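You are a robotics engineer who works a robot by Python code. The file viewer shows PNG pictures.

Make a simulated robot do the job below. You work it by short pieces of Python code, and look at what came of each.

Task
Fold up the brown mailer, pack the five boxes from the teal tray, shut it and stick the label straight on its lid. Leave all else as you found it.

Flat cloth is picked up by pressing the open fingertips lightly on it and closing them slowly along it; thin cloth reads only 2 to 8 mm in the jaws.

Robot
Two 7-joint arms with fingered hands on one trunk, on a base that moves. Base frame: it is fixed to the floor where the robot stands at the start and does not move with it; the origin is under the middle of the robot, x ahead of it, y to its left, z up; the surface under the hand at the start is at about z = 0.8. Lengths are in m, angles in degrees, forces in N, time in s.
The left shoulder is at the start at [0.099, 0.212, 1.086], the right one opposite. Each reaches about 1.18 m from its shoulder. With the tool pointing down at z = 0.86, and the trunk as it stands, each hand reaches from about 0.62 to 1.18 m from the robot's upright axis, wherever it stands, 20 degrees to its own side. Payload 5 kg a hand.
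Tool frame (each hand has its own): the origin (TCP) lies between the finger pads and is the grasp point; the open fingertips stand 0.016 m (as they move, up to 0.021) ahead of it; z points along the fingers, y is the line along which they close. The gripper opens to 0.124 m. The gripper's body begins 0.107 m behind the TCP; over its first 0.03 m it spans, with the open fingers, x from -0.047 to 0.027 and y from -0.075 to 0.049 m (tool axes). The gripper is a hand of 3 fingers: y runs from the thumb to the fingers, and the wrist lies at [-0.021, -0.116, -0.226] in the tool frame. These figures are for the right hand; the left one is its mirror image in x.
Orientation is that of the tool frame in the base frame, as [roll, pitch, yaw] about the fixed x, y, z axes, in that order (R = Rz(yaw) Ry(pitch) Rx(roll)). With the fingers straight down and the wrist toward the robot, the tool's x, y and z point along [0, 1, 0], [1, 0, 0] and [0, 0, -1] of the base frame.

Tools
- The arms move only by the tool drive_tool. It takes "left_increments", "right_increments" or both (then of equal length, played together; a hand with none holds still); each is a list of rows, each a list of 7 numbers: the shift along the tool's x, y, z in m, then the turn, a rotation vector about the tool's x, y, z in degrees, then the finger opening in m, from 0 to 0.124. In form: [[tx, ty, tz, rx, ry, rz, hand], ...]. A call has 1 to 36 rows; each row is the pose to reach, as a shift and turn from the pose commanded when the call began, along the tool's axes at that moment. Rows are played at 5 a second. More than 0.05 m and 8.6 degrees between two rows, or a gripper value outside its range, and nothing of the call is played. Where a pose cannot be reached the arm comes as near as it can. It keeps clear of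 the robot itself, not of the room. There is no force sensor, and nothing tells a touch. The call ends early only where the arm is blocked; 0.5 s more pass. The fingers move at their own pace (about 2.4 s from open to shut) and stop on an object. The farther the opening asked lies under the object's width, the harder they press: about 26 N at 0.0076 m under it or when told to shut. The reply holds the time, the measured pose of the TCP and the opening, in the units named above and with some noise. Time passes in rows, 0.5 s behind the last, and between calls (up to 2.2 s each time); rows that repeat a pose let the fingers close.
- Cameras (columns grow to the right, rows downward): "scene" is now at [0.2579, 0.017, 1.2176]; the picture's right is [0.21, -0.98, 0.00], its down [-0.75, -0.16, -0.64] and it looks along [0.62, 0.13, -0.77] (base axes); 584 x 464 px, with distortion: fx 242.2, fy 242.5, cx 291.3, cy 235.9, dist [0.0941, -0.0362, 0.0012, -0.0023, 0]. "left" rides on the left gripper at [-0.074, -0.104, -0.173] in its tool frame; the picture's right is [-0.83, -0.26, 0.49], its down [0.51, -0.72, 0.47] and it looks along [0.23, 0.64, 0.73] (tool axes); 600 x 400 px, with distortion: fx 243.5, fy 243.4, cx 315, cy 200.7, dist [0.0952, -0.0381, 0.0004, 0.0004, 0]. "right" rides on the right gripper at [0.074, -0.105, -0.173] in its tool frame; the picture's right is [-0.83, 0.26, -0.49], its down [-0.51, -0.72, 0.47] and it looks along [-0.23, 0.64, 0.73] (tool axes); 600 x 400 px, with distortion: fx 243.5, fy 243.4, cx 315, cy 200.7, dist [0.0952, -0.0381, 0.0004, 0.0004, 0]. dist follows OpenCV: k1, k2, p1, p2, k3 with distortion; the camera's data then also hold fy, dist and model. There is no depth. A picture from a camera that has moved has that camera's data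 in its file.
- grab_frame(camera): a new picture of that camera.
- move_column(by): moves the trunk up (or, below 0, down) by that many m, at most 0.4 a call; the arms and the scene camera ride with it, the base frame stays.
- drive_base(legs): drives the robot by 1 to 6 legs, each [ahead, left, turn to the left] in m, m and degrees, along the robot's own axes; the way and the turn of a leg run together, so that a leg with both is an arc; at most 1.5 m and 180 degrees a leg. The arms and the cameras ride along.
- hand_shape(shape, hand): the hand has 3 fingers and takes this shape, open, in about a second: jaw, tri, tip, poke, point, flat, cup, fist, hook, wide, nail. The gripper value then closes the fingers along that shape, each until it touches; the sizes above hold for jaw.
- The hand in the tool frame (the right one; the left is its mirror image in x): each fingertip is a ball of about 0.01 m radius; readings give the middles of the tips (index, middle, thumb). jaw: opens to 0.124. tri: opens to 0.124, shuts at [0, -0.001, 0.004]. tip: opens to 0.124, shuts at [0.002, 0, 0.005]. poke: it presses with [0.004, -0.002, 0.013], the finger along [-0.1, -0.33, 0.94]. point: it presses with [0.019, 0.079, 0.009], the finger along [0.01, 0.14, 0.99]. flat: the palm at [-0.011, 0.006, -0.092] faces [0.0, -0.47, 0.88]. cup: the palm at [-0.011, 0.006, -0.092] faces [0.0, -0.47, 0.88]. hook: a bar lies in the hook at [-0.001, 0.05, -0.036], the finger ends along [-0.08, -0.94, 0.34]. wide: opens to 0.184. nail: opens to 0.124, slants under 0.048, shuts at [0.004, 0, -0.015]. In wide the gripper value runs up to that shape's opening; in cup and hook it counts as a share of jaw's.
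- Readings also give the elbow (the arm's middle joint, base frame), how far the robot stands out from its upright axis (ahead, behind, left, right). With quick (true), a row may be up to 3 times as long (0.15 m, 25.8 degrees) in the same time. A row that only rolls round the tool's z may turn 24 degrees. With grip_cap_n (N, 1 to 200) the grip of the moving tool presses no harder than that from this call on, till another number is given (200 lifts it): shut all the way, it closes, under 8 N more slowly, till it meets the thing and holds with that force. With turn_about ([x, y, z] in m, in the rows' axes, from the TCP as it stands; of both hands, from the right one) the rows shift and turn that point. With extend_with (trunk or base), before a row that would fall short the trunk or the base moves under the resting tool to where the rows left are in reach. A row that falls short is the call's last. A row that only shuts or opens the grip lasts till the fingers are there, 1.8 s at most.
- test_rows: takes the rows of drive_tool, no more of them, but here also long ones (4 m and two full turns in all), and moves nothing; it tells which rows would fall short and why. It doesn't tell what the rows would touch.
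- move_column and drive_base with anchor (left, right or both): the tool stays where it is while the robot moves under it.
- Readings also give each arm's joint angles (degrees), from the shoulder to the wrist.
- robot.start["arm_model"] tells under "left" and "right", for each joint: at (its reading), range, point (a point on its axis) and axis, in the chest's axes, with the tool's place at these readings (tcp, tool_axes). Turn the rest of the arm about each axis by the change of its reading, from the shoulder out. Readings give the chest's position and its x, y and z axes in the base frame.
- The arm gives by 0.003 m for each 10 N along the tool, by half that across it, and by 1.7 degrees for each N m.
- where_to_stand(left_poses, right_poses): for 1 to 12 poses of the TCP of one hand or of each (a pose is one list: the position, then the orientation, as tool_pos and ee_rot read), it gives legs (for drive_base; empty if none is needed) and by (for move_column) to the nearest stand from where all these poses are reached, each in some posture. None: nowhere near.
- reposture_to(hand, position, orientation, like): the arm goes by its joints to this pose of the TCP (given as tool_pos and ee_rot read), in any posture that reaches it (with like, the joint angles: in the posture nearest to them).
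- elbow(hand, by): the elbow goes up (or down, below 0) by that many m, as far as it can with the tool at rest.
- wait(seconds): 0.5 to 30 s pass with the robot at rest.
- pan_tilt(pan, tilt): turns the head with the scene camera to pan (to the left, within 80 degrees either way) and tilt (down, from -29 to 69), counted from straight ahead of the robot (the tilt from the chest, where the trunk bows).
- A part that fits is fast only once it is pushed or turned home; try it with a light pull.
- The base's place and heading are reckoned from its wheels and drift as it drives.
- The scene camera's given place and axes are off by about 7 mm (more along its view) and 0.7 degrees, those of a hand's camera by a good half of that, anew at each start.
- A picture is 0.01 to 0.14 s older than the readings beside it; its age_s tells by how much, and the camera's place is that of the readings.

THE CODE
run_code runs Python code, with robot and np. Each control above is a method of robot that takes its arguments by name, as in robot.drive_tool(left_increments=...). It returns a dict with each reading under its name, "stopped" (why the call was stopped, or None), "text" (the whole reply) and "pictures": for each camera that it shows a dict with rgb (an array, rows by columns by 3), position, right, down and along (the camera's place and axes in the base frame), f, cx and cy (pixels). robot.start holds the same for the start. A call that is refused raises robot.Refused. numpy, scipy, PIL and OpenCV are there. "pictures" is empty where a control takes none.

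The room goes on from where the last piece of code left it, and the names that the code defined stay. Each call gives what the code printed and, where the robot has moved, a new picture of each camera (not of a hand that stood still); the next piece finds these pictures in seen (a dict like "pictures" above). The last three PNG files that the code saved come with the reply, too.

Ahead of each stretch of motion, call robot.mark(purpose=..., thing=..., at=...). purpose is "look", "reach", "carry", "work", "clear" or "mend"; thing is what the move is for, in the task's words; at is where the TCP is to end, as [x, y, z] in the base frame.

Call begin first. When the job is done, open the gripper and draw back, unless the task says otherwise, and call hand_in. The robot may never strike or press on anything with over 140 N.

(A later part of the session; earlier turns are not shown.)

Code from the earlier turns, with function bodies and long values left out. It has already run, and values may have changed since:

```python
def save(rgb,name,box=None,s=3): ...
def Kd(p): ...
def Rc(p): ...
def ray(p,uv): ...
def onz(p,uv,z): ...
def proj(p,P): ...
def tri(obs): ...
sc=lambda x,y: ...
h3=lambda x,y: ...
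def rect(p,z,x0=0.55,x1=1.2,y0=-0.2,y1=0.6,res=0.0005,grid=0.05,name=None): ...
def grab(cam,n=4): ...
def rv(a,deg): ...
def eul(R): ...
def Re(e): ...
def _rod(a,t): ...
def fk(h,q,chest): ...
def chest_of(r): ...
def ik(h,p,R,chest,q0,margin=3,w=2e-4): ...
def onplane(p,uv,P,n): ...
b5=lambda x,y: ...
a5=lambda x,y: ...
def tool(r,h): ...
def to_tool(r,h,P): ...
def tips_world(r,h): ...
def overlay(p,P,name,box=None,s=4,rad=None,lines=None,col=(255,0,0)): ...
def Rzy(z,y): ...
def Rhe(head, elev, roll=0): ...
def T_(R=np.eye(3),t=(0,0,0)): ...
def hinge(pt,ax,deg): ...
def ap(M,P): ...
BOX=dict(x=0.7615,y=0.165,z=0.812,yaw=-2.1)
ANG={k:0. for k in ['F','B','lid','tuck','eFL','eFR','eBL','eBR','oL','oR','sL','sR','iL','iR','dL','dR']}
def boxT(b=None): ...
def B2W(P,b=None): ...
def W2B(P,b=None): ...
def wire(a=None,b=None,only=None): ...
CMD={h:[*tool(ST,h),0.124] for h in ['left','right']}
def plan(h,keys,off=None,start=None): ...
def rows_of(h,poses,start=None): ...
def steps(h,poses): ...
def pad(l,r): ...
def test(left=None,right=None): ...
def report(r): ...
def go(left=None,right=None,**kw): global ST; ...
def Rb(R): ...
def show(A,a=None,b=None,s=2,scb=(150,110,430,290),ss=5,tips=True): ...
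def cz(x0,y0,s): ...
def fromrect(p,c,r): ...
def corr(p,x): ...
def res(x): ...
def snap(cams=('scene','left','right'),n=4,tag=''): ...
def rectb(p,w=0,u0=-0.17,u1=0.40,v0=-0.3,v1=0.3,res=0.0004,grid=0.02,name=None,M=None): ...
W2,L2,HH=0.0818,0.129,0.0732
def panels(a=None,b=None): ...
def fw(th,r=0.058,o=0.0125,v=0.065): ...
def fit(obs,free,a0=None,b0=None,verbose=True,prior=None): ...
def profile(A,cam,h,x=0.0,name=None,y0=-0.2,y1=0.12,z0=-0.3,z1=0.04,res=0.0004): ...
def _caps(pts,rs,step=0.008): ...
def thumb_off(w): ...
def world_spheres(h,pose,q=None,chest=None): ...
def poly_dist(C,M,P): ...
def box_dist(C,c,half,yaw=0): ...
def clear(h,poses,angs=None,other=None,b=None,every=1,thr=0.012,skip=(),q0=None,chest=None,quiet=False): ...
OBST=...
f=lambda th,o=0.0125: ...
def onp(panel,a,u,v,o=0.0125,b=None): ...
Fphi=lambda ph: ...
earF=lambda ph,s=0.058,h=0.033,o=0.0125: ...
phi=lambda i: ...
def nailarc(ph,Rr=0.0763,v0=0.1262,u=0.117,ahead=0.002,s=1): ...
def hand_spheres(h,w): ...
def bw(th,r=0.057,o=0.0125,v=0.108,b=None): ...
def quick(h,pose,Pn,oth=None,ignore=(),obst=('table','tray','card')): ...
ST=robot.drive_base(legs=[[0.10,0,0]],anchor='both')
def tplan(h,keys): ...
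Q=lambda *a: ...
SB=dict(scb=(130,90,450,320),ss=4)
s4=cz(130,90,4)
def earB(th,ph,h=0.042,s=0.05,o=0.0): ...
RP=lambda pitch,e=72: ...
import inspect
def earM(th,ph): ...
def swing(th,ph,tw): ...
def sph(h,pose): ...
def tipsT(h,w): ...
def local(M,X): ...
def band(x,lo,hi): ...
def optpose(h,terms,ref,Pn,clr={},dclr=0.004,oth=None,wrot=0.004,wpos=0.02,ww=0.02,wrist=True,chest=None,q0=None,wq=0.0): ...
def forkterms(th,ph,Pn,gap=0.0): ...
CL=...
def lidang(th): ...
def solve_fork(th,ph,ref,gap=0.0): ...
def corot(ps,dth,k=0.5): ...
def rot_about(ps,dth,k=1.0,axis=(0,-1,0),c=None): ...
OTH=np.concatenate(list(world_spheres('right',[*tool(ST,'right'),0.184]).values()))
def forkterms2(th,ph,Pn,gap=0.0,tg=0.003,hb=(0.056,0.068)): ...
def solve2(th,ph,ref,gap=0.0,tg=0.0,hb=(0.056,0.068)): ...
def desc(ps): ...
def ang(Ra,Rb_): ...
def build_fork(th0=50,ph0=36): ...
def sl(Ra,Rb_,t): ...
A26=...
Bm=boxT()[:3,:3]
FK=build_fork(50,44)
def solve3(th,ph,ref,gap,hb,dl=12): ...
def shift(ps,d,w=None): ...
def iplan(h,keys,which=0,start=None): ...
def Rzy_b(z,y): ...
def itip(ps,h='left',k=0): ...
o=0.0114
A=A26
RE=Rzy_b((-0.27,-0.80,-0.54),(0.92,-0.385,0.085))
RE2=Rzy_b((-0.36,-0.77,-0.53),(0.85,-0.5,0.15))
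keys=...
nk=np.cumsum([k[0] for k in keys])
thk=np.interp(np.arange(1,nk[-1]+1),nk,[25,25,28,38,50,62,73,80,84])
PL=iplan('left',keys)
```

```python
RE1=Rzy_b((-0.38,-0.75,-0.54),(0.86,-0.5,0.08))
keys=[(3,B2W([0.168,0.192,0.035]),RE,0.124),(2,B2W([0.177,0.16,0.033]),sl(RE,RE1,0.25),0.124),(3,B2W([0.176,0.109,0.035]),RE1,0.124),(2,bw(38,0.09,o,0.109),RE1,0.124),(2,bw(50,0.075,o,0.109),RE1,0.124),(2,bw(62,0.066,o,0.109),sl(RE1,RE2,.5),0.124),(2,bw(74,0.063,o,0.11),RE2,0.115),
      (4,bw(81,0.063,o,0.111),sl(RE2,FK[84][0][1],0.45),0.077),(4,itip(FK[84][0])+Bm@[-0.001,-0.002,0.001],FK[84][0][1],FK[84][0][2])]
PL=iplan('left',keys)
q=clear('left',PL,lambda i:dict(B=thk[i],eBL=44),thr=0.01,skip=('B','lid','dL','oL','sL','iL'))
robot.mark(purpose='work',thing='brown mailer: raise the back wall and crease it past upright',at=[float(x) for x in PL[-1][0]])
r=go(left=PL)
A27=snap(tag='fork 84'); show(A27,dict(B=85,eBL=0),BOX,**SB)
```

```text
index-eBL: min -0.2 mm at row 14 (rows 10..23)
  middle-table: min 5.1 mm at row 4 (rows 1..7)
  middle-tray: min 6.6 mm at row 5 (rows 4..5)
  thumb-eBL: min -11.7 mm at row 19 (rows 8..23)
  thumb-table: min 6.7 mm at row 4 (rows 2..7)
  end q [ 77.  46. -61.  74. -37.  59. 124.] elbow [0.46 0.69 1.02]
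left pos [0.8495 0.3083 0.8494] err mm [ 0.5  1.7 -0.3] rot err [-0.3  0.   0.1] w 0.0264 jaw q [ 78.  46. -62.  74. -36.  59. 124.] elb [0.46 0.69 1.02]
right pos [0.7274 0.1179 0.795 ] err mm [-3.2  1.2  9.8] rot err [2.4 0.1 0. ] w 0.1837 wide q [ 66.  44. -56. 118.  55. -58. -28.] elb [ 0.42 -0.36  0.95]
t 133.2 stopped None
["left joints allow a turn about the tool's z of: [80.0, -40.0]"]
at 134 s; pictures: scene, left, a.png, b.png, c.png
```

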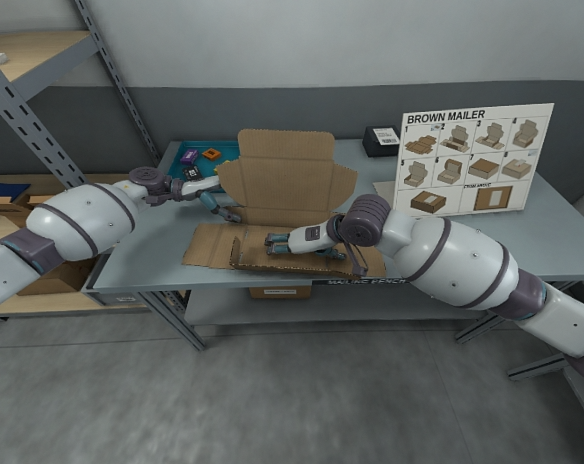

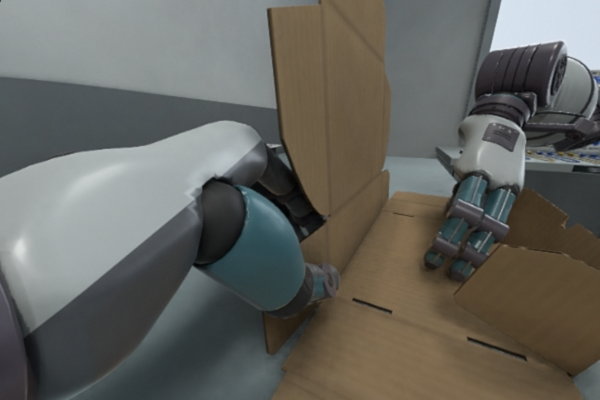

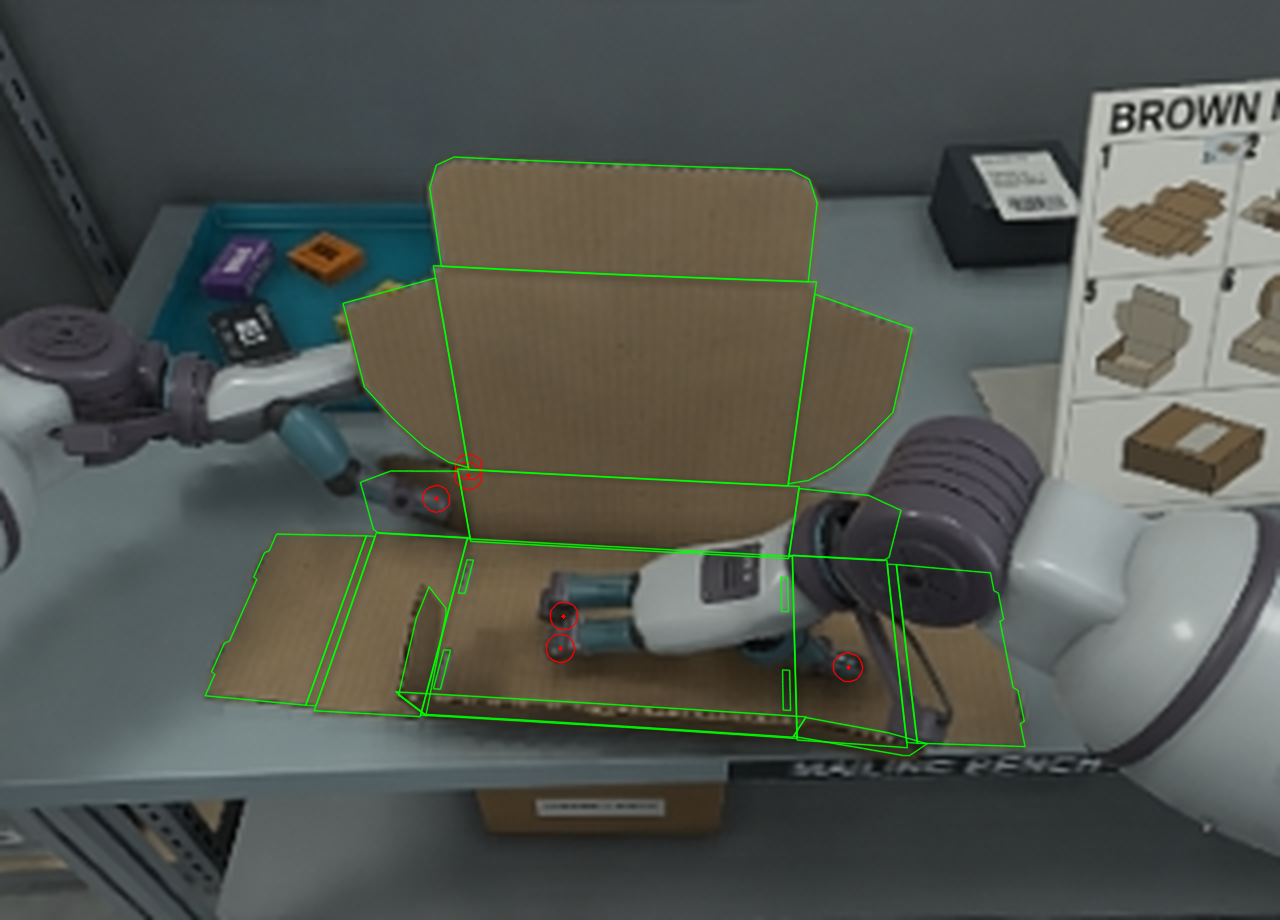

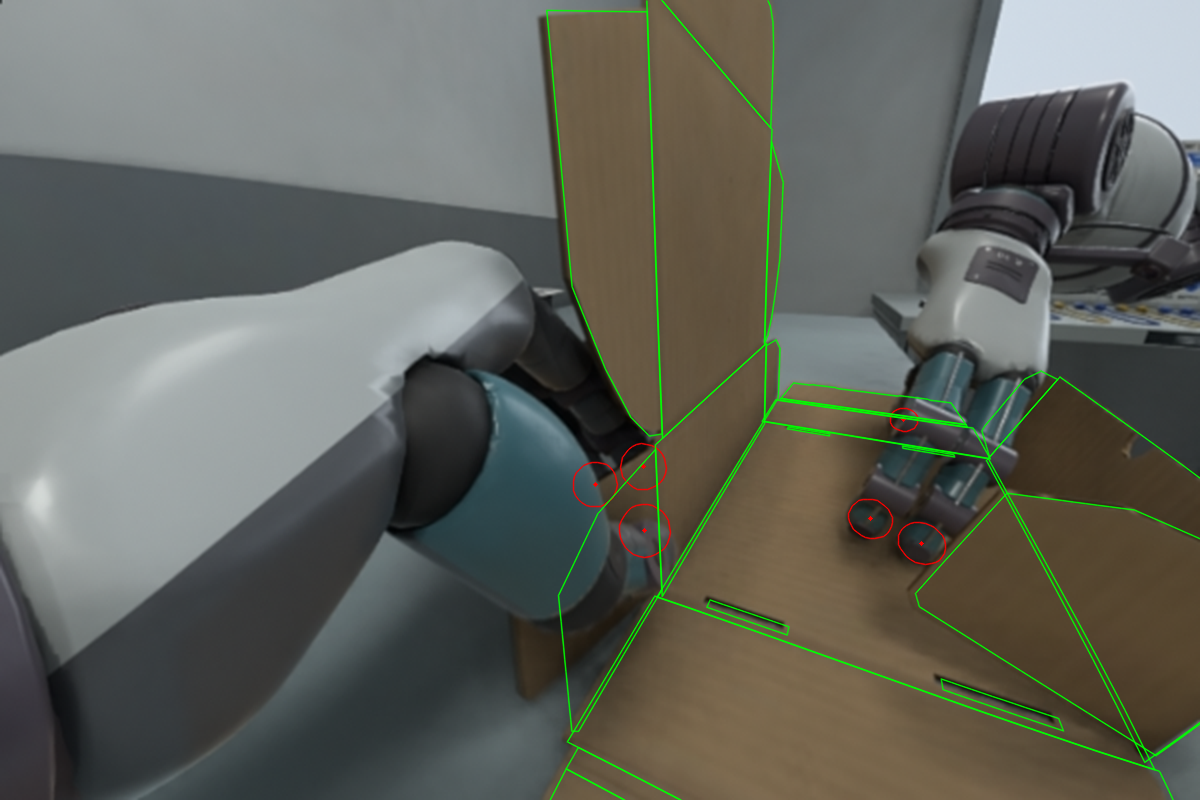

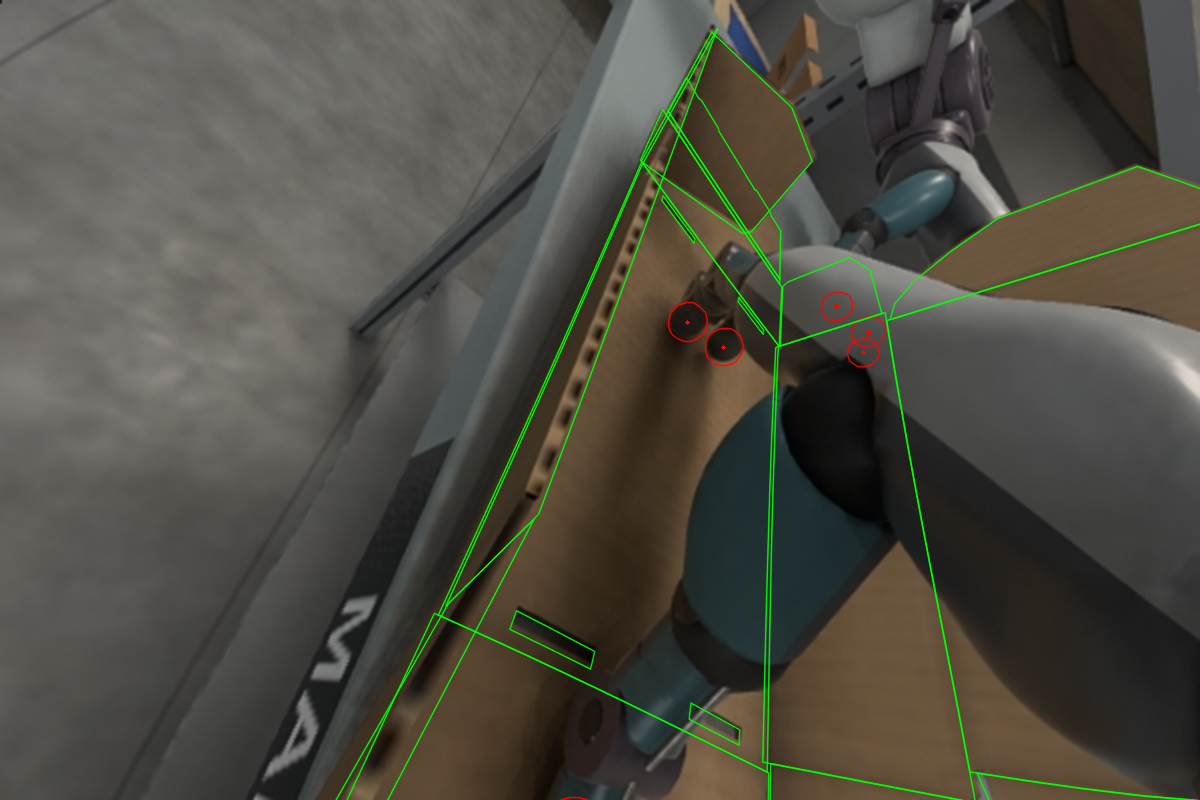

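```python
print(ST['left_fingertips'],W2B(tips_world(ST,'left')).round(3))
def forkterms(th,ph,Pn,gap=0.0):
    def t(ps,T):
        lw=local(Pn['B'][0],T[:2]); le=local(Pn['eBL'][0],T[2]); i=np.argmax(lw[:,2])
        return [2*(lw[:,2].max()+0.0114+gap),band(lw[i,1],0.098,0.112),band(lw[i,0]-W2,0.058,0.067),2*(le[2]-0.0119-gap),band(le[1]-0.1262,0.022,0.05),band(le[0]-W2,0.028,0.055)]
    return t
CL2={**CL,('index','lid'):-0.0005,('index','eBL'):-0.0005,('middle','eBL'):-0.0005,('thumb','oL'):0.005}
def solve_fork(th,ph,ref,gap=0.0):
    Pn=panels(dict(B=th,eBL=ph,lid=lidang(th)*0.8)); return optpose('left',forkterms(th,ph,Pn,gap),ref,Pn,CL2,oth=OTH,wrot=0.008)
prev=list(CMD['left']); t0=85; F2={}
for th in (97,109,121,129,136):
    ps,e=solve_fork(th,-9,corot(prev,th-t0,0.7)); F2[th]=ps; prev=ps; t0=th; print(th,round(e,1),desc(ps))
clear('left',list(F2.values()),lambda i:dict(B=list(F2)[i],eBL=-9,lid=lidang(list(F2)[i])*0.8),thr=0.008)
```

```text
[[-0.0086, 0.0182, 0.0033], [0.0156, 0.022, 0.0022], [-0.0022, -0.0114, -0.0017]] [[0.094 0.122 0.058]
 [0.115 0.127 0.047]
 [0.082 0.146 0.044]]
97 0.1 z [-0.14 -0.68 -0.72] y [ 0.46 -0.69  0.56] w 0.031 tips [[0.086, 0.112, 0.062], [0.107, 0.118, 0.052], [0.069, 0.15, 0.031]]
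109 0.0 z [-0.04 -0.67 -0.74] y [ 0.36 -0.71  0.61] w 0.030 tips [[0.072, 0.112, 0.061], [0.095, 0.118, 0.054], [0.063, 0.15, 0.028]]
121 0.0 z [ 0.09 -0.65 -0.75] y [ 0.24 -0.72  0.65] w 0.029 tips [[0.059, 0.112, 0.059], [0.082, 0.118, 0.057], [0.055, 0.15, 0.027]]
129 0.4 z [ 0.17 -0.67 -0.72] y [ 0.14 -0.71  0.69] w 0.029 tips [[0.049, 0.112, 0.057], [0.073, 0.117, 0.058], [0.05, 0.15, 0.024]]
136 2.2 z [ 0.16 -0.62 -0.77] y [ 0.19 -0.74  0.64] w 0.025 tips [[0.042, 0.113, 0.054], [0.065, 0.119, 0.053], [0.041, 0.149, 0.025]]
  index-B: min 0.4 mm at row 2 (rows 0..4)
  index-dL: min 3.6 mm at row 4 (rows 0..4)
  index-eBL: min 6.6 mm at row 4 (rows 0..4)
  index-lid: min 2.3 mm at row 4 (rows 0..4)
  thumb-eBL: min -2.7 mm at row 4 (rows 0..4)
  end q [ 67.  53. -53.  91. -41.  50.  94.] elbow [0.39 0.73 1.01]
at 134 s; pictures: none, as the robot has not moved
```

```python
offI=np.array(ST['left_fingertips'][0]); p0,R0,w0=CMD['left']
lw=local(panels(dict(B=85))['B'][0],p0+R0@offI); print(lw)
ths=np.array([88,93,99,105,111,117,122,127,131,134,135])
PL=[]
for t in ths:
    f=min(1,(t-85)/20); R=Bm@rv([0,1,0],-(t-85)*0.72)@Bm.T@R0
    PL.append([bw(t,0.059+0.003*f,0.0114,0.1205-0.005*f)-R@offI,R,w0])
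Tl=np.array(ST['left_fingertips'])
for ps,t in list(zip(PL,ths))[::2]: print(t,W2B(Tl@ps[1].T+ps[0]).round(3).tolist())
q=clear('left',[[p,R,0.012] for p,R,w in PL],lambda i:dict(B=ths[i],eBL=-22,lid=lidang(ths[i])*0.8),thr=0.01)
```

```text
[ 0.1424  0.1199 -0.0063]
88 [[0.095, 0.12, 0.058], [0.117, 0.125, 0.047], [0.084, 0.144, 0.043]]
99 [[0.084, 0.117, 0.061], [0.106, 0.122, 0.053], [0.075, 0.141, 0.044]]
111 [[0.07, 0.115, 0.061], [0.094, 0.121, 0.057], [0.064, 0.14, 0.043]]
122 [[0.059, 0.115, 0.057], [0.083, 0.121, 0.057], [0.055, 0.14, 0.039]]
131 [[0.05, 0.115, 0.053], [0.074, 0.121, 0.055], [0.048, 0.14, 0.034]]
135 [[0.046, 0.115, 0.051], [0.07, 0.121, 0.054], [0.045, 0.14, 0.032]]
  index-B: min -1.6 mm at row 10 (rows 0..10)
  index-dL: min 5.6 mm at row 3 (rows 0..10)
  index-eBL: min 0.6 mm at row 0 (rows 0..10)
  index-lid: min 4.9 mm at row 3 (rows 0..10)
  thumb-B: min 2.0 mm at row 3 (rows 0..10)
  thumb-eBL: min -4.1 mm at row 0 (rows 0..10)
  end q [ 61.  50. -47.  88. -34.  51.  87.] elbow [0.38 0.72 0.98]
at 134 s; pictures: none, as the robot has not moved
```

```python
PL=PL[1:]
robot.mark(purpose='work',thing='brown mailer: crease the back wall past upright',at=[float(x) for x in PL[-1][0]])
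r=go(left=PL)
print(W2B(tips_world(ST,'left')).round(3))
A28=snap(tag='back overfold'); show(A28,dict(B=135,eBL=-20,lid=-15),BOX,**SB)
```

```text
left pos [0.8112 0.3065 0.8432] err mm [2.3 1.  1.3] rot err [-0.2  0.3  0.4] w 0.038 jaw q [ 62.  50. -48.  88. -34.  50.  87.] elb [0.38 0.72 0.97]
right pos [0.7269 0.1179 0.7947] err mm [-3.7  1.2  9.5] rot err [ 2.2 -0.2  0.5] w 0.1831 wide q [ 66.  44. -56. 118.  55. -58. -28.] elb [ 0.42 -0.36  0.95]
t 136.8 stopped None
["left joints allow a turn about the tool's z of: [360.0, -260.0]"]
[[0.052 0.108 0.06 ]
 [0.074 0.116 0.058]
 [0.047 0.149 0.017]]
at 137 s; pictures: scene, left, a.png, b.png, c.png
```

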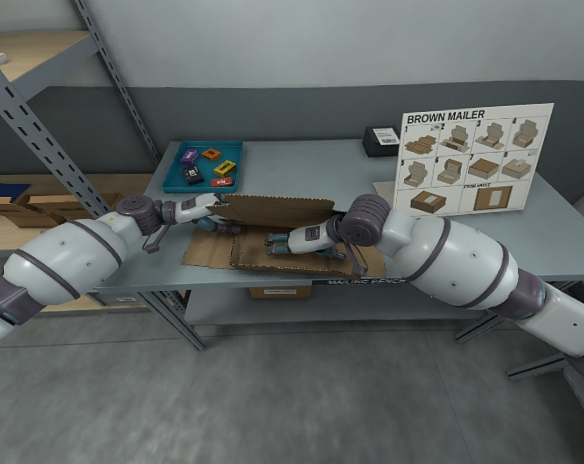

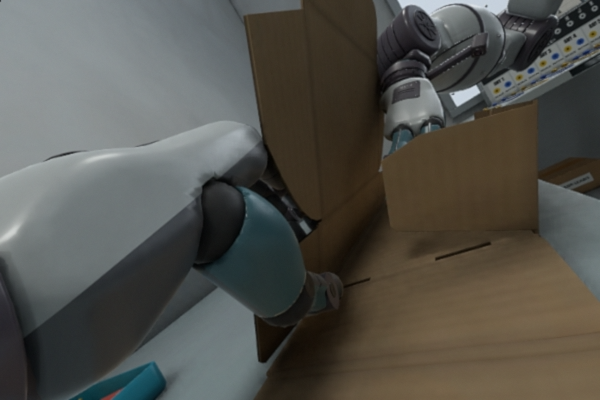

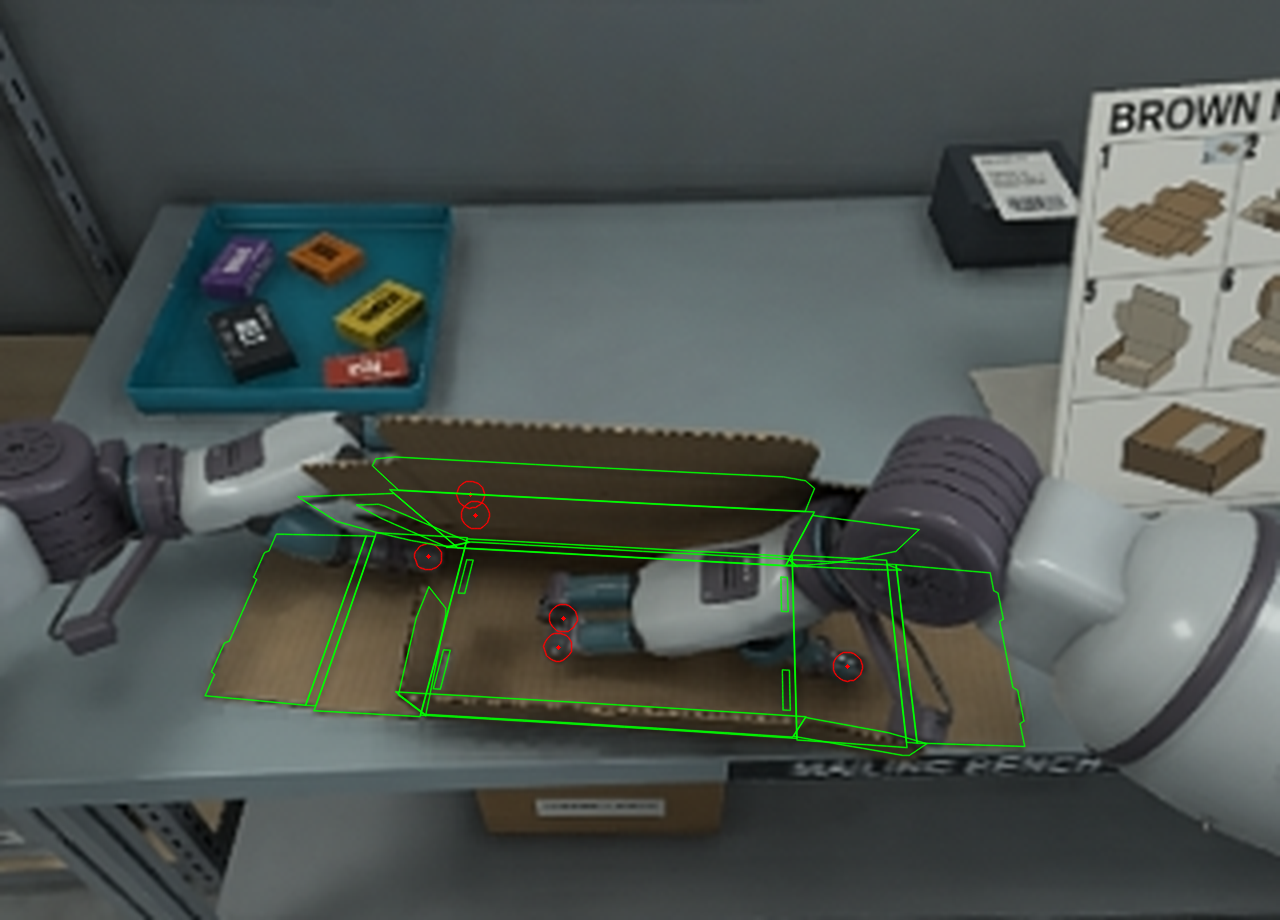

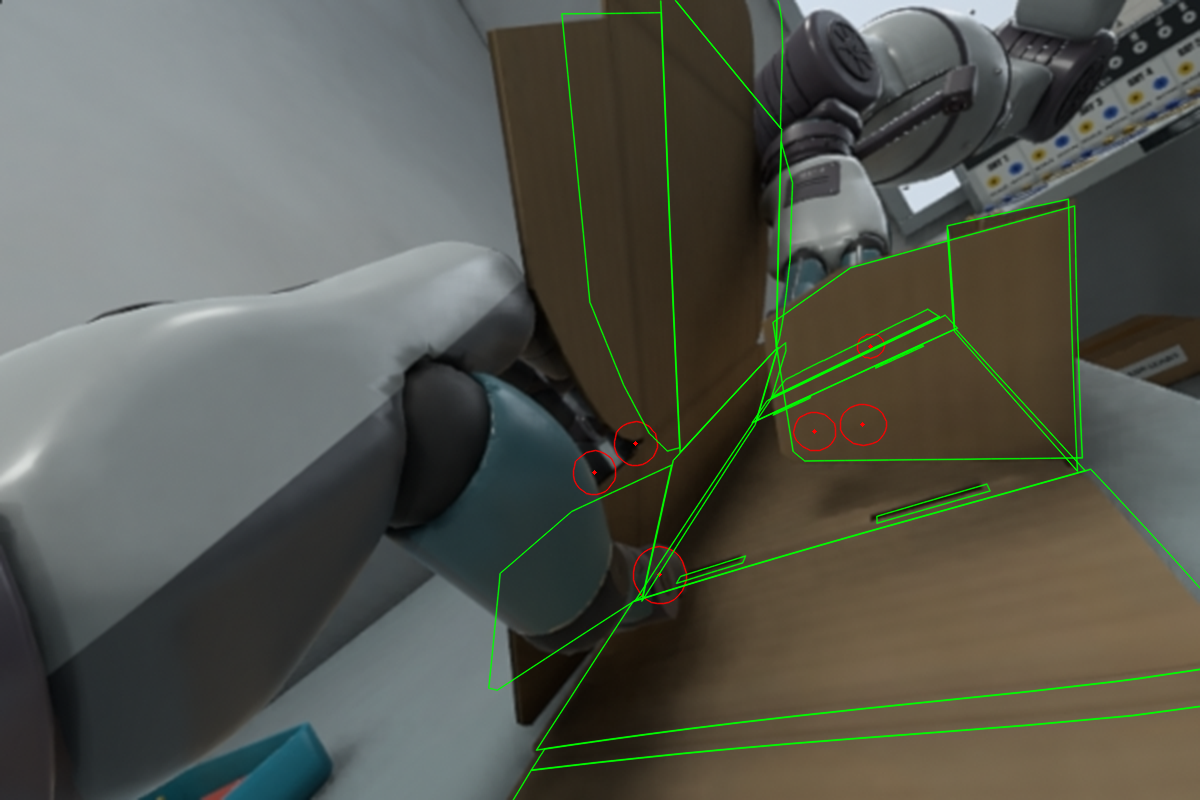

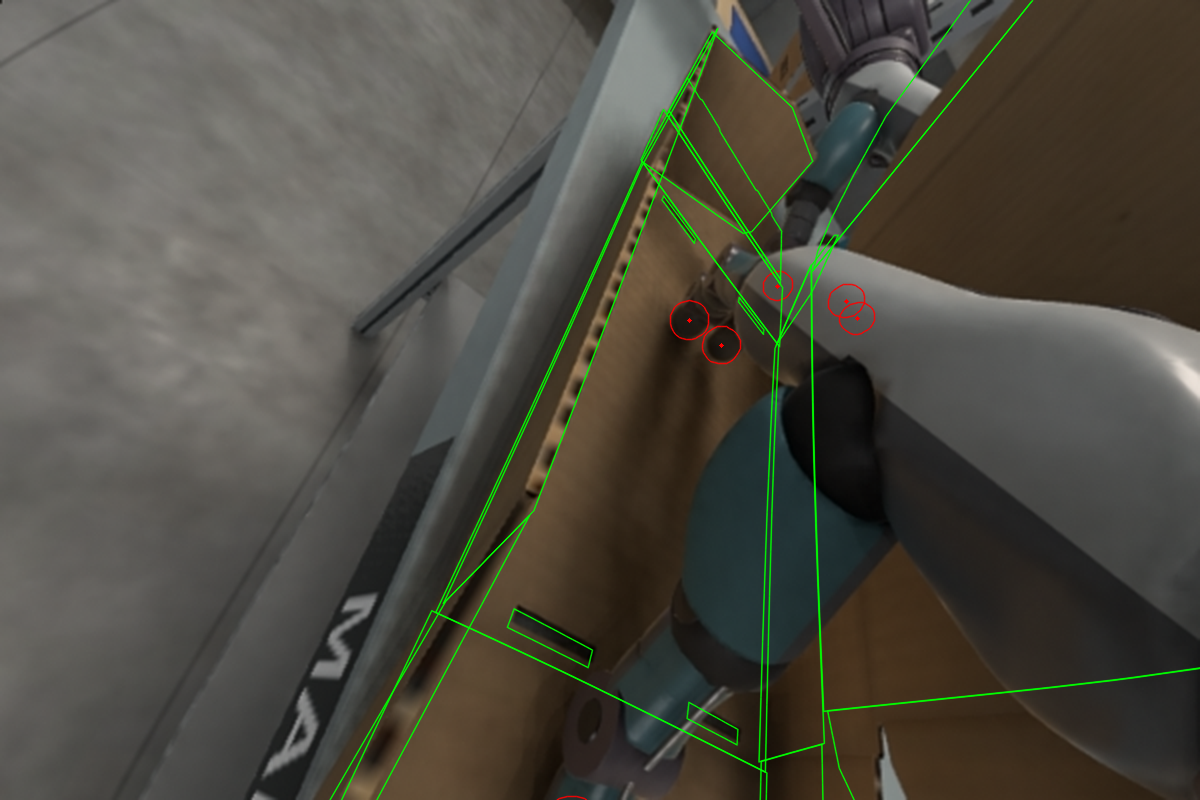

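```python
offI=np.array(ST['left_fingertips'][0]); Tl=np.array(ST['left_fingertips']); p0,R0,w0=CMD['left']
Rx_=lambda a,R:Bm@rv([1,0,0],a)@Bm.T@R
Ry_=lambda a,R:Bm@rv([0,1,0],a)@Bm.T@R
Rend=Rx_(7,Ry_(-4,R0)); print((Bm.T@Rend)[:,2].round(2),(Bm.T@R0)[:,2].round(2))
R84=FK[84][0][1]
keys=[(3,bw(137,0.066,0.0114,0.11),Rend,w0),(3,bw(120,0.065,0.0114,0.112),Ry_(8,Rend),w0),(4,bw(95,0.064,0.0114,0.113),sl(Ry_(8,Rend),R84,0.8),0.05),(4,bw(76,0.064,0.0114,0.114),sl(R84,RE2,0.4),0.075),(4,bw(62,0.062,0.0114,0.117),sl(R84,RE2,0.8),0.085),(3,B2W([0.128,0.165,0.05]),sl(R84,RE2,0.6),0.06),(4,B2W([0.118,0.222,0.058]),R84,0.02)]
PL=iplan('left',keys,start=[p0+R0@offI-R0@tipsT('left',w0)[0],R0,w0]); print(steps('left',PL))
nk=np.cumsum([k[0] for k in keys]); thk=np.interp(np.arange(1,nk[-1]+1),np.r_[0,nk],[126,137,120,95,76,64,64,64]); phk=np.interp(thk,[64,80,95,137],[20,20,0,-5])
def rowcheck(h,PL,angs,names=('B','lid','dL','eBL','oL','eFL'),thr=0.005):
    for i,ps in enumerate(PL):
        a=angs(i); Pn=panels(a); Sp=sph(h,ps); T=W2B(tipsT(h,ps[2])@ps[1].T+ps[0])
        dd={(k,n):(poly_dist(Sp[k][:,:3],*Pn[n])-Sp[k][:,3]).min() for k in Sp for n in names}
        print(i,{k:round(v) for k,v in a.items()},'th',T[2].round(3),'ix',T[0].round(3),{k[0][:2]+'-'+k[1]:round(d*1e3) for k,d in dd.items() if d<thr})
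rowcheck('left',PL,lambda i:dict(B=thk[i],eBL=phk[i],lid=min(-5,lidang(thk[i])*0.8)))
q=clear('left',PL,lambda i:dict(B=thk[i],eBL=20),thr=0.012,skip=('B','lid','dL','eBL','oL','eFL','sL','iL'))
```

```text
[ 0.25 -0.62 -0.74] [ 0.21 -0.71 -0.67]
(np.float64(0.01899985869750999), np.float64(7.562174653509849))
0 {'B': 130, 'eBL': -4, 'lid': -14} th [0.043 0.15  0.016] ix [0.044 0.108 0.055] {'in-B': -4, 'in-lid': -2, 'in-dL': 2, 'pa-dL': 2}
1 {'B': 133, 'eBL': -5, 'lid': -18} th [0.041 0.153 0.015] ix [0.042 0.109 0.053] {'in-B': -3, 'in-lid': -1, 'in-dL': 3, 'th-eBL': 4, 'th-oL': 5, 'pa-dL': 1}
2 {'B': 137, 'eBL': -5, 'lid': -23} th [0.041 0.154 0.016] ix [0.041 0.11  0.052] {'in-B': 0, 'in-lid': 3, 'th-eBL': 1, 'pa-dL': 4}
3 {'B': 131, 'eBL': -4, 'lid': -16} th [0.043 0.155 0.018] ix [0.044 0.111 0.054] {'in-B': -2, 'in-lid': 0, 'in-dL': 3, 'th-eBL': 2, 'pa-dL': 4}
4 {'B': 126, 'eBL': -4, 'lid': -9} th [0.048 0.156 0.022] ix [0.052 0.111 0.058] {'in-B': -1, 'in-lid': 2, 'in-dL': 4, 'th-eBL': 0}
5 {'B': 120, 'eBL': -3, 'lid': -5} th [0.054 0.156 0.025] ix [0.059 0.112 0.061] {'in-B': 0, 'in-lid': 3, 'th-eBL': -2}
6 {'B': 114, 'eBL': -2, 'lid': -5} th [0.057 0.157 0.025] ix [0.066 0.112 0.062] {'in-B': 0, 'in-lid': 3, 'in-dL': 5, 'th-eBL': -1}
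7 {'B': 108, 'eBL': -1, 'lid': -5} th [0.058 0.158 0.024] ix [0.074 0.113 0.063] {'in-B': 0, 'in-lid': 4, 'th-eBL': 0}
8 {'B': 101, 'eBL': -1, 'lid': -5} th [0.058 0.16  0.023] ix [0.081 0.113 0.063] {'in-B': 1, 'in-lid': 4, 'th-eBL': 1}
9 {'B': 95, 'eBL': 0, 'lid': -5} th [0.057 0.162 0.023] ix [0.088 0.113 0.063] {'in-B': 0, 'in-lid': 4, 'in-dL': 5, 'th-eBL': 4}
10 {'B': 90, 'eBL': 6, 'lid': -5} th [0.056 0.165 0.022] ix [0.093 0.113 0.063] {'in-B': 1, 'in-lid': 4, 'in-dL': 5, 'th-eBL': 0}
11 {'B': 86, 'eBL': 13, 'lid': -5} th [0.052 0.169 0.02 ] ix [0.099 0.113 0.062] {'in-B': 1, 'in-lid': 4, 'in-dL': 5, 'th-eBL': -2}
12 {'B': 81, 'eBL': 19, 'lid': -5} th [0.049 0.172 0.018] ix [0.104 0.114 0.06 ] {'in-B': 1, 'in-lid': 4, 'in-dL': 5, 'th-eBL': -3}
13 {'B': 76, 'eBL': 20, 'lid': -5} th [0.046 0.174 0.018] ix [0.108 0.114 0.058] {'in-B': 1, 'in-lid': 3, 'in-dL': 4, 'in-eBL': 5, 'th-eBL': 0}
14 {'B': 73, 'eBL': 20, 'lid': -5} th [0.043 0.175 0.018] ix [0.112 0.114 0.055] {'in-B': 1, 'in-lid': 4, 'in-dL': 4, 'th-eBL': 4}
15 {'B': 70, 'eBL': 20, 'lid': -5} th [0.04  0.175 0.018] ix [0.115 0.115 0.052] {'in-B': 2, 'in-dL': 4}
16 {'B': 67, 'eBL': 20, 'lid': -5} th [0.038 0.176 0.018] ix [0.118 0.116 0.049] {'in-B': 3, 'in-dL': 4}
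17 {'B': 64, 'eBL': 20, 'lid': -5} th [0.04  0.177 0.018] ix [0.121 0.117 0.048] {'in-B': 3, 'in-dL': 2, 'in-eBL': 5}
18 {'B': 64, 'eBL': 20, 'lid': -5} th [0.048 0.185 0.018] ix [0.125 0.127 0.048] {'th-eBL': 2}
19 {'B': 64, 'eBL': 20, 'lid': -5} th [0.06  0.2   0.019] ix [0.127 0.146 0.049] {'th-eBL': -9}
20 {'B': 64, 'eBL': 20, 'lid': -5} th [0.071 0.214 0.02 ] ix [0.128 0.165 0.05 ] {}
21 {'B': 64, 'eBL': 20, 'lid': -5} th [0.079 0.224 0.022] ix [0.127 0.18  0.051] {}
22 {'B': 64, 'eBL': 20, 'lid': -5} th [0.087 0.234 0.025] ix [0.125 0.194 0.053] {}
23 {'B': 64, 'eBL': 20, 'lid': -5} th [0.095 0.243 0.029] ix [0.122 0.208 0.055] {}
24 {'B': 64, 'eBL': 20, 'lid': -5} th [0.101 0.251 0.034] ix [0.118 0.222 0.058] {}
  thumb-table: min 7.4 mm at row 1 (rows 0..19)
  end q [ 82.  46. -63.  60. -32.  72. 117.] elbow [0.47 0.69 1.04]
at 137 s; pictures: none, as the robot has not moved
```

```python
keys=[(3,bw(137,0.066,0.0114,0.11),Rend,w0),(3,bw(120,0.065,0.0114,0.112),Ry_(8,Rend),w0),(4,bw(95,0.064,0.0114,0.113),sl(Ry_(8,Rend),R84,0.9),0.052),(4,bw(76,0.064,0.0114,0.114),sl(R84,RE2,0.6),0.085),(4,bw(60,0.064,0.0114,0.117),sl(R84,RE2,0.9),0.115)]
PL=iplan('left',keys,start=[p0+R0@offI-R0@tipsT('left',w0)[0],R0,w0]); print(steps('left',PL))
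print([round(W2B(tipsT('left',w)[2]@R.T+p)[2],3) for p,R,w in PL])
robot.mark(purpose='work',thing='brown mailer: crease the back wall and let it come back',at=[float(x) for x in PL[-1][0]])
r=go(left=PL)
print(W2B(tips_world(ST,'left')).round(3))
A29=snap(tag='back returned'); show(A29,dict(B=64,eBL=15,lid=-10),BOX,**SB)
```

```text
(np.float64(0.007487823368865629), np.float64(8.624816030700128))
[np.float64(0.016), np.float64(0.015), np.float64(0.016), np.float64(0.018), np.float64(0.022), np.float64(0.025), np.float64(0.025), np.float64(0.024), np.float64(0.023), np.float64(0.023), np.float64(0.022), np.float64(0.022), np.float64(0.021), np.float64(0.021), np.float64(0.021), np.float64(0.02), np.float64(0.019), np.float64(0.017)]
Traceback (most recent call last):
  File "code82", line 5, in <module>
    r=go(left=PL)
  File "code11", line 52, in go
    s=steps(h,P); assert s[0]<=0.05 and (s[1]<=8.6 or kw.get('_roll')),(h,s)
                         ^^^^^^^^^^^^^^^^^^^^^^^^^^^^^^^^^^^^^^^^^^^^^
AssertionError: ('left', (np.float64(0.007487823368865629), np.float64(8.624816030700128)))
at 137 s; pictures: none, as the robot has not moved
```

```python
keys[2]=(5,)+keys[2][1:]
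PL=iplan('left',keys,start=[p0+R0@offI-R0@tipsT('left',w0)[0],R0,w0]); print(steps('left',PL))
robot.mark(purpose='work',thing='brown mailer: crease the back wall and let it come back',at=[float(x) for x in PL[-1][0]])
r=go(left=PL)
print(W2B(tips_world(ST,'left')).round(3))
A29=snap(tag='back returned'); show(A29,dict(B=64,eBL=15,lid=-10),BOX,**SB)
```

```text
(np.float64(0.007612746686125372), np.float64(6.688662226502211))
left pos [0.8339 0.3305 0.8327] err mm [-0.2  0.3 -1.4] rot err [-0.1  0.1  0.2] w 0.0981 jaw q [ 79.  50. -68.  76. -35.  54. 146.] elb [0.44 0.72 1.03]
right pos [0.7271 0.1184 0.7946] err mm [-3.5  1.7  9.4] rot err [ 2.3 -0.2  0.4] w 0.184 wide q [ 66.  44. -56. 118.  55. -58. -28.] elb [ 0.42 -0.36  0.95]
t 141.1 stopped None
["left joints allow a turn about the tool's z of: [80.0, -20.0]"]
[[0.121 0.121 0.046]
 [0.127 0.132 0.026]
 [0.023 0.185 0.017]]
at 141 s; pictures: scene, left, a.png, b.png, c.png
```

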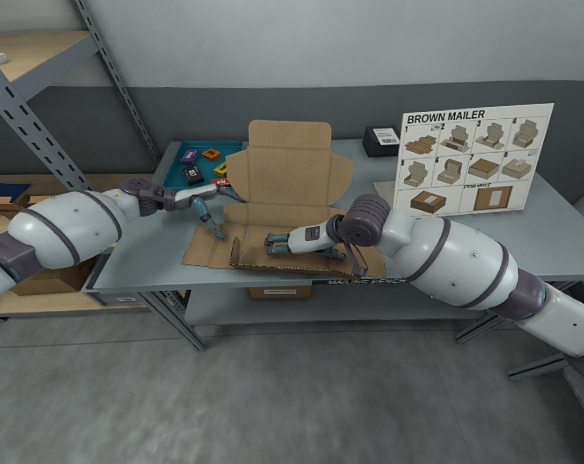

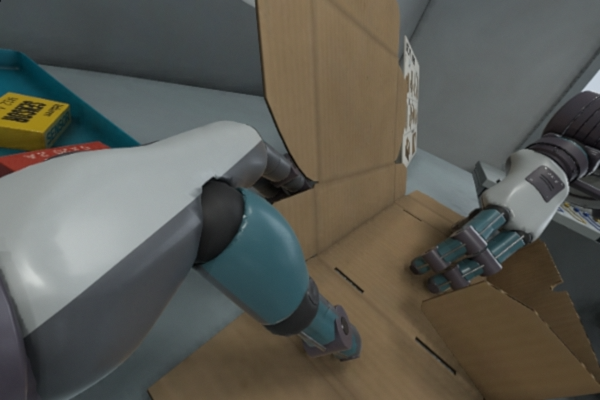

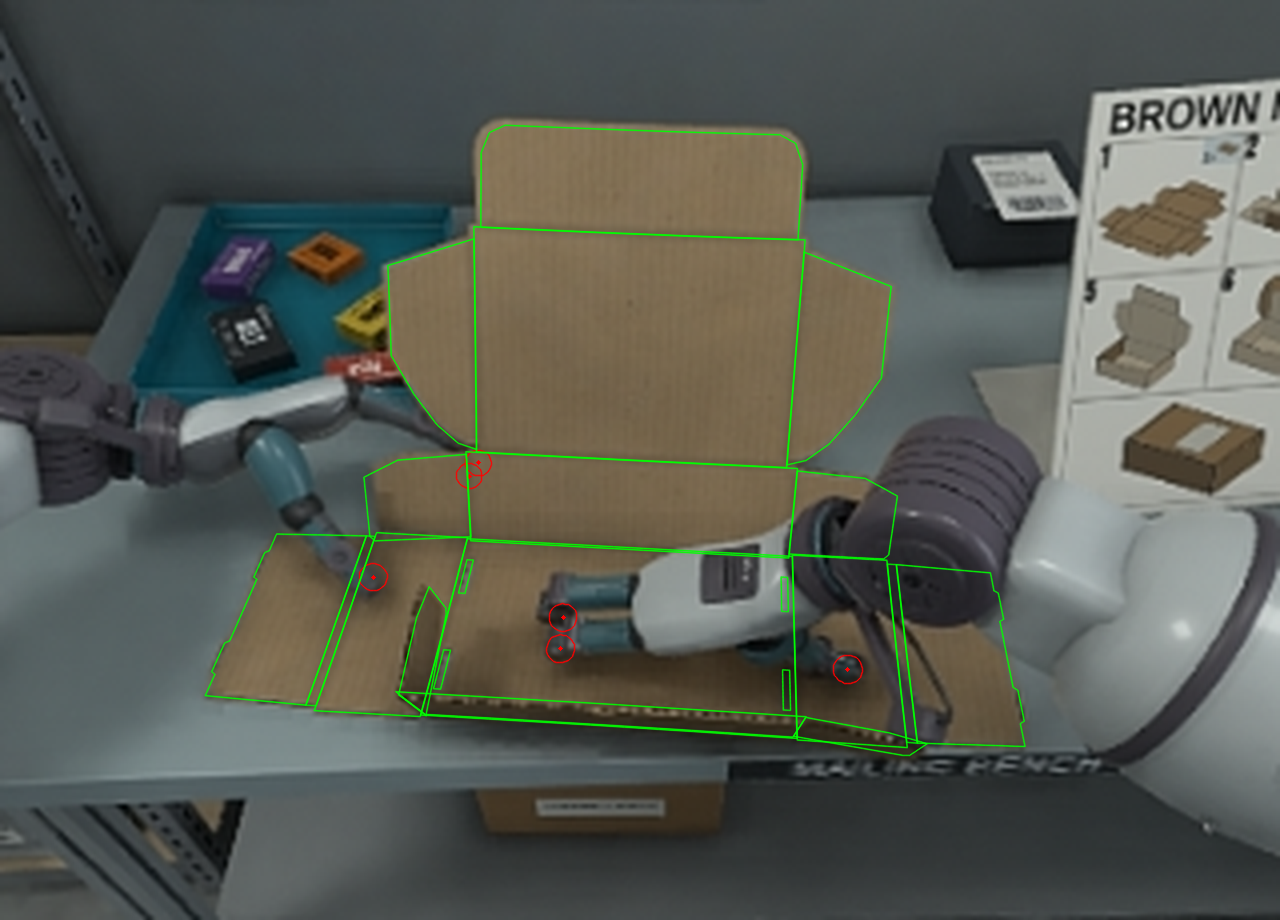

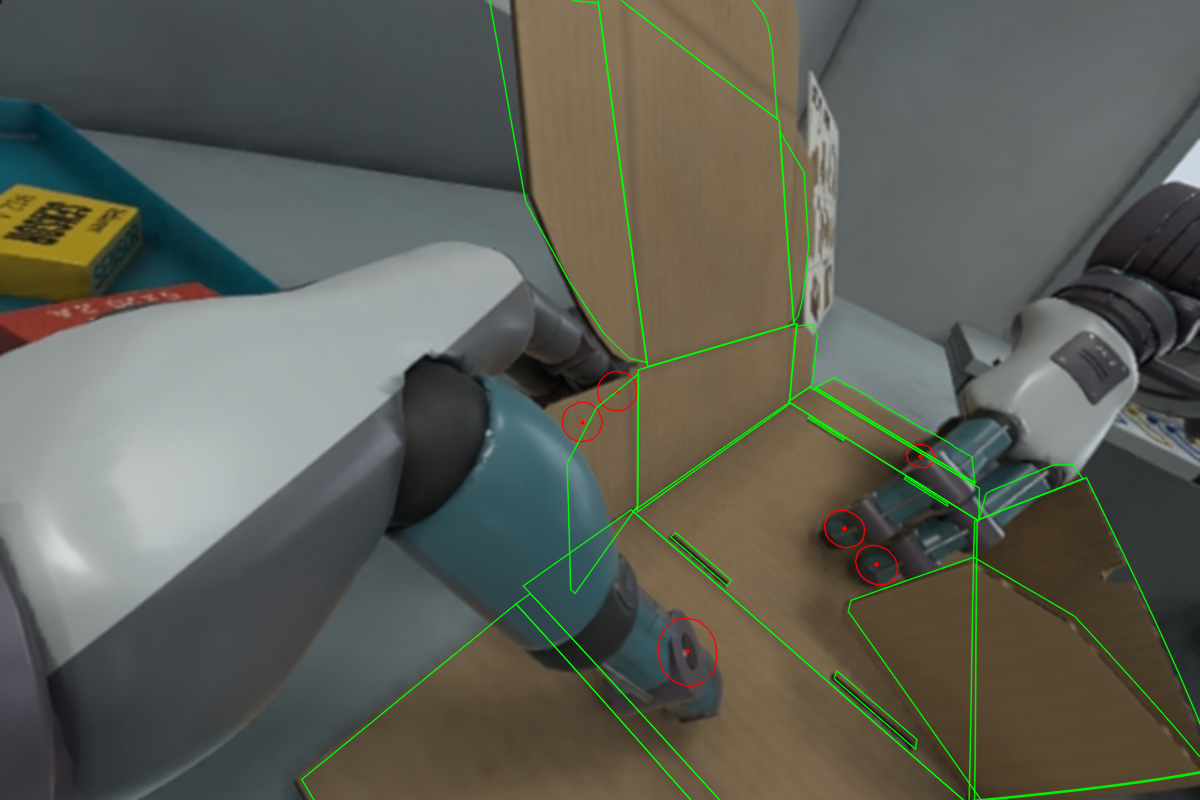

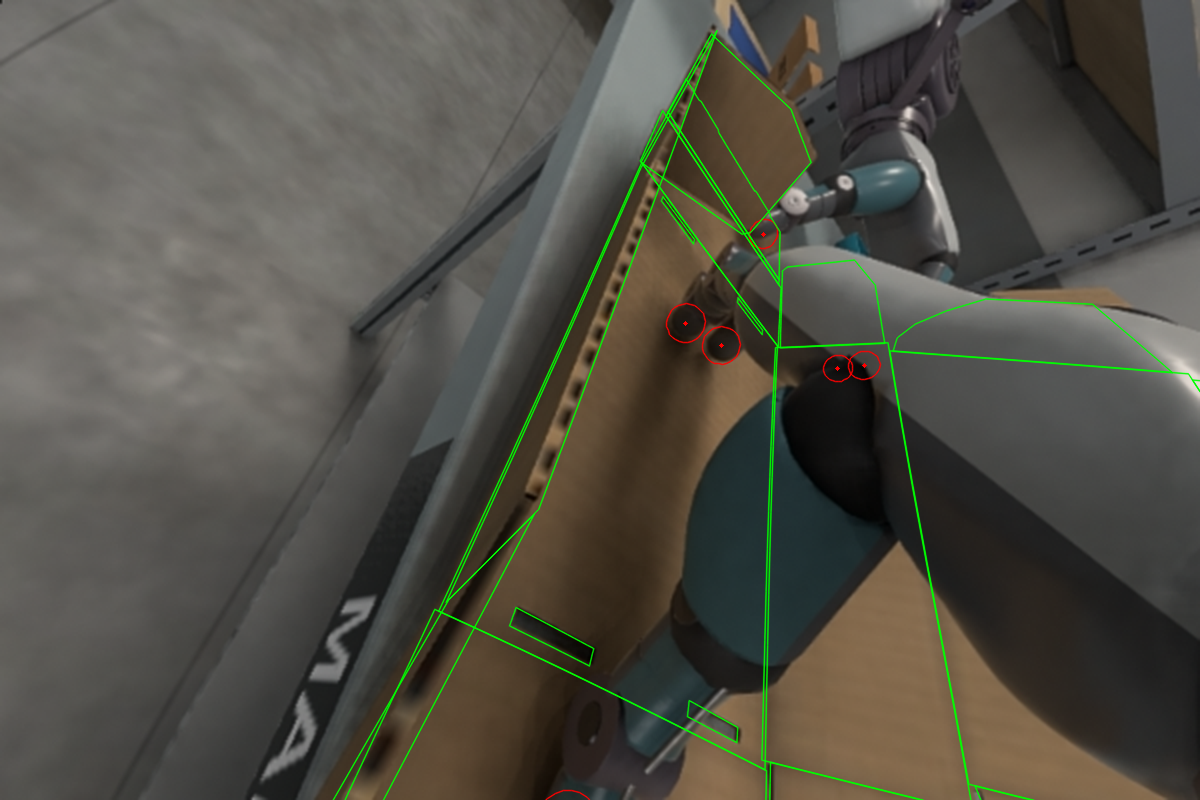

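```python
ANG.update(B=62.0,lid=-5.0,eBL=0.0)
def solve_ear(ph,ref,th=62,h='left',ear='eBL',sb=(0.045,0.06),hb=(0.025,0.05),wb=(0.115,0.124),oth=None,extra={},wrot=0.006,gap=0.0):
    Pn=panels({'B' if ear[1]=='B' else 'F':th,ear:ph}); sg=1 if ear[2]=='L' else -1; su=1 if ear[1]=='B' else -1
    def t(ps,T):
        le=local(Pn[ear][0],T[:2]); i=np.argmax(le[:,2])
        return [2*(le[i,2]+0.0114+gap),band(sg*le[i,1]-0.1262,*sb),band(su*le[i,0]-W2,*hb),band(ps[2],*wb)]
    return optpose(h,t,ref,Pn,{('index',ear):-0.0005,('middle',ear):-0.0005,'table':0.008,'oL':0.008,'iL':0.008,'sL':0.008,'oR':0.008,'iR':0.008,'sR':0.008,'floor':0.008,**extra},dclr=0.005,oth=OTH if oth is None else oth,wrot=wrot)
def earpt(ph,th=62,s=0.052,h=0.042,ear='eBL',o=0.0114):
    sg=1 if ear[2]=='L' else -1; su=1 if ear[1]=='B' else -1
    return onp(ear,{'B' if ear[1]=='B' else 'F':th,ear:ph},su*(W2+h),sg*(0.1262+s),o)
ES={}; R_=CMD['left'][1]; q=np.array(ST['left_joint angles'])
Rfin=Q(-80,72,0)
for ph,f in ((12,0.05),(40,0.25),(70,0.5),(100,0.75),(125,0.9),(146,1.0)):
    R_=sl(CMD['left'][1],Rfin,f); ref=[earpt(ph)-R_@tipsT('left',0.124)[0 if ph<90 else 1],R_,0.124]
    ps,e=solve_ear(ph,ref); ES[ph]=ps; q,e1,_=ik('left',ps[0],ps[1],chest_of(ST),q); print(ph,round(e,1),desc(ps),np.round(q),round(e1,4))
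```

```text
12 0.0 z [-0.38 -0.72 -0.59] y [ 0.83 -0.55  0.14] w 0.124 tips [[0.105, 0.184, 0.043], [0.115, 0.194, 0.023], [-0.009, 0.268, 0.018]] [ 80.  54. -69.  75. -36.  60. 145.] 0.0
40 0.0 z [-0.33 -0.62 -0.71] y [ 0.72 -0.65  0.24] w 0.124 tips [[0.079, 0.179, 0.057], [0.094, 0.19, 0.04], [-0.018, 0.279, 0.018]] [ 80.  56. -67.  79. -39.  61. 136.] 0.0
70 0.0 z [-0.23 -0.52 -0.82] y [ 0.54 -0.77  0.33] w 0.124 tips [[0.059, 0.157, 0.067], [0.079, 0.166, 0.056], [-0.011, 0.273, 0.018]] [ 81.  57. -66.  84. -44.  59. 126.] 0.0
100 0.0 z [-0.1  -0.4  -0.91] y [ 0.37 -0.86  0.34] w 0.124 tips [[0.049, 0.127, 0.067], [0.071, 0.134, 0.061], [0.004, 0.255, 0.018]] [ 82.  57. -67.  90. -52.  56. 119.] 0.0
125 0.0 z [-0.01 -0.34 -0.94] y [ 0.24 -0.91  0.33] w 0.124 tips [[0.035, 0.1, 0.064], [0.059, 0.105, 0.062], [0.008, 0.233, 0.018]] [ 82.  57. -67.  94. -57.  54. 115.] 0.0
146 0.0 z [ 0.05 -0.3  -0.95] y [ 0.17 -0.94  0.3 ] w 0.124 tips [[0.045, 0.084, 0.059], [0.069, 0.088, 0.059], [0.03, 0.221, 0.018]] [ 84.  55. -68.  94. -60.  54. 113.] 0.0
at 141 s; pictures: none, as the robot has not moved
```

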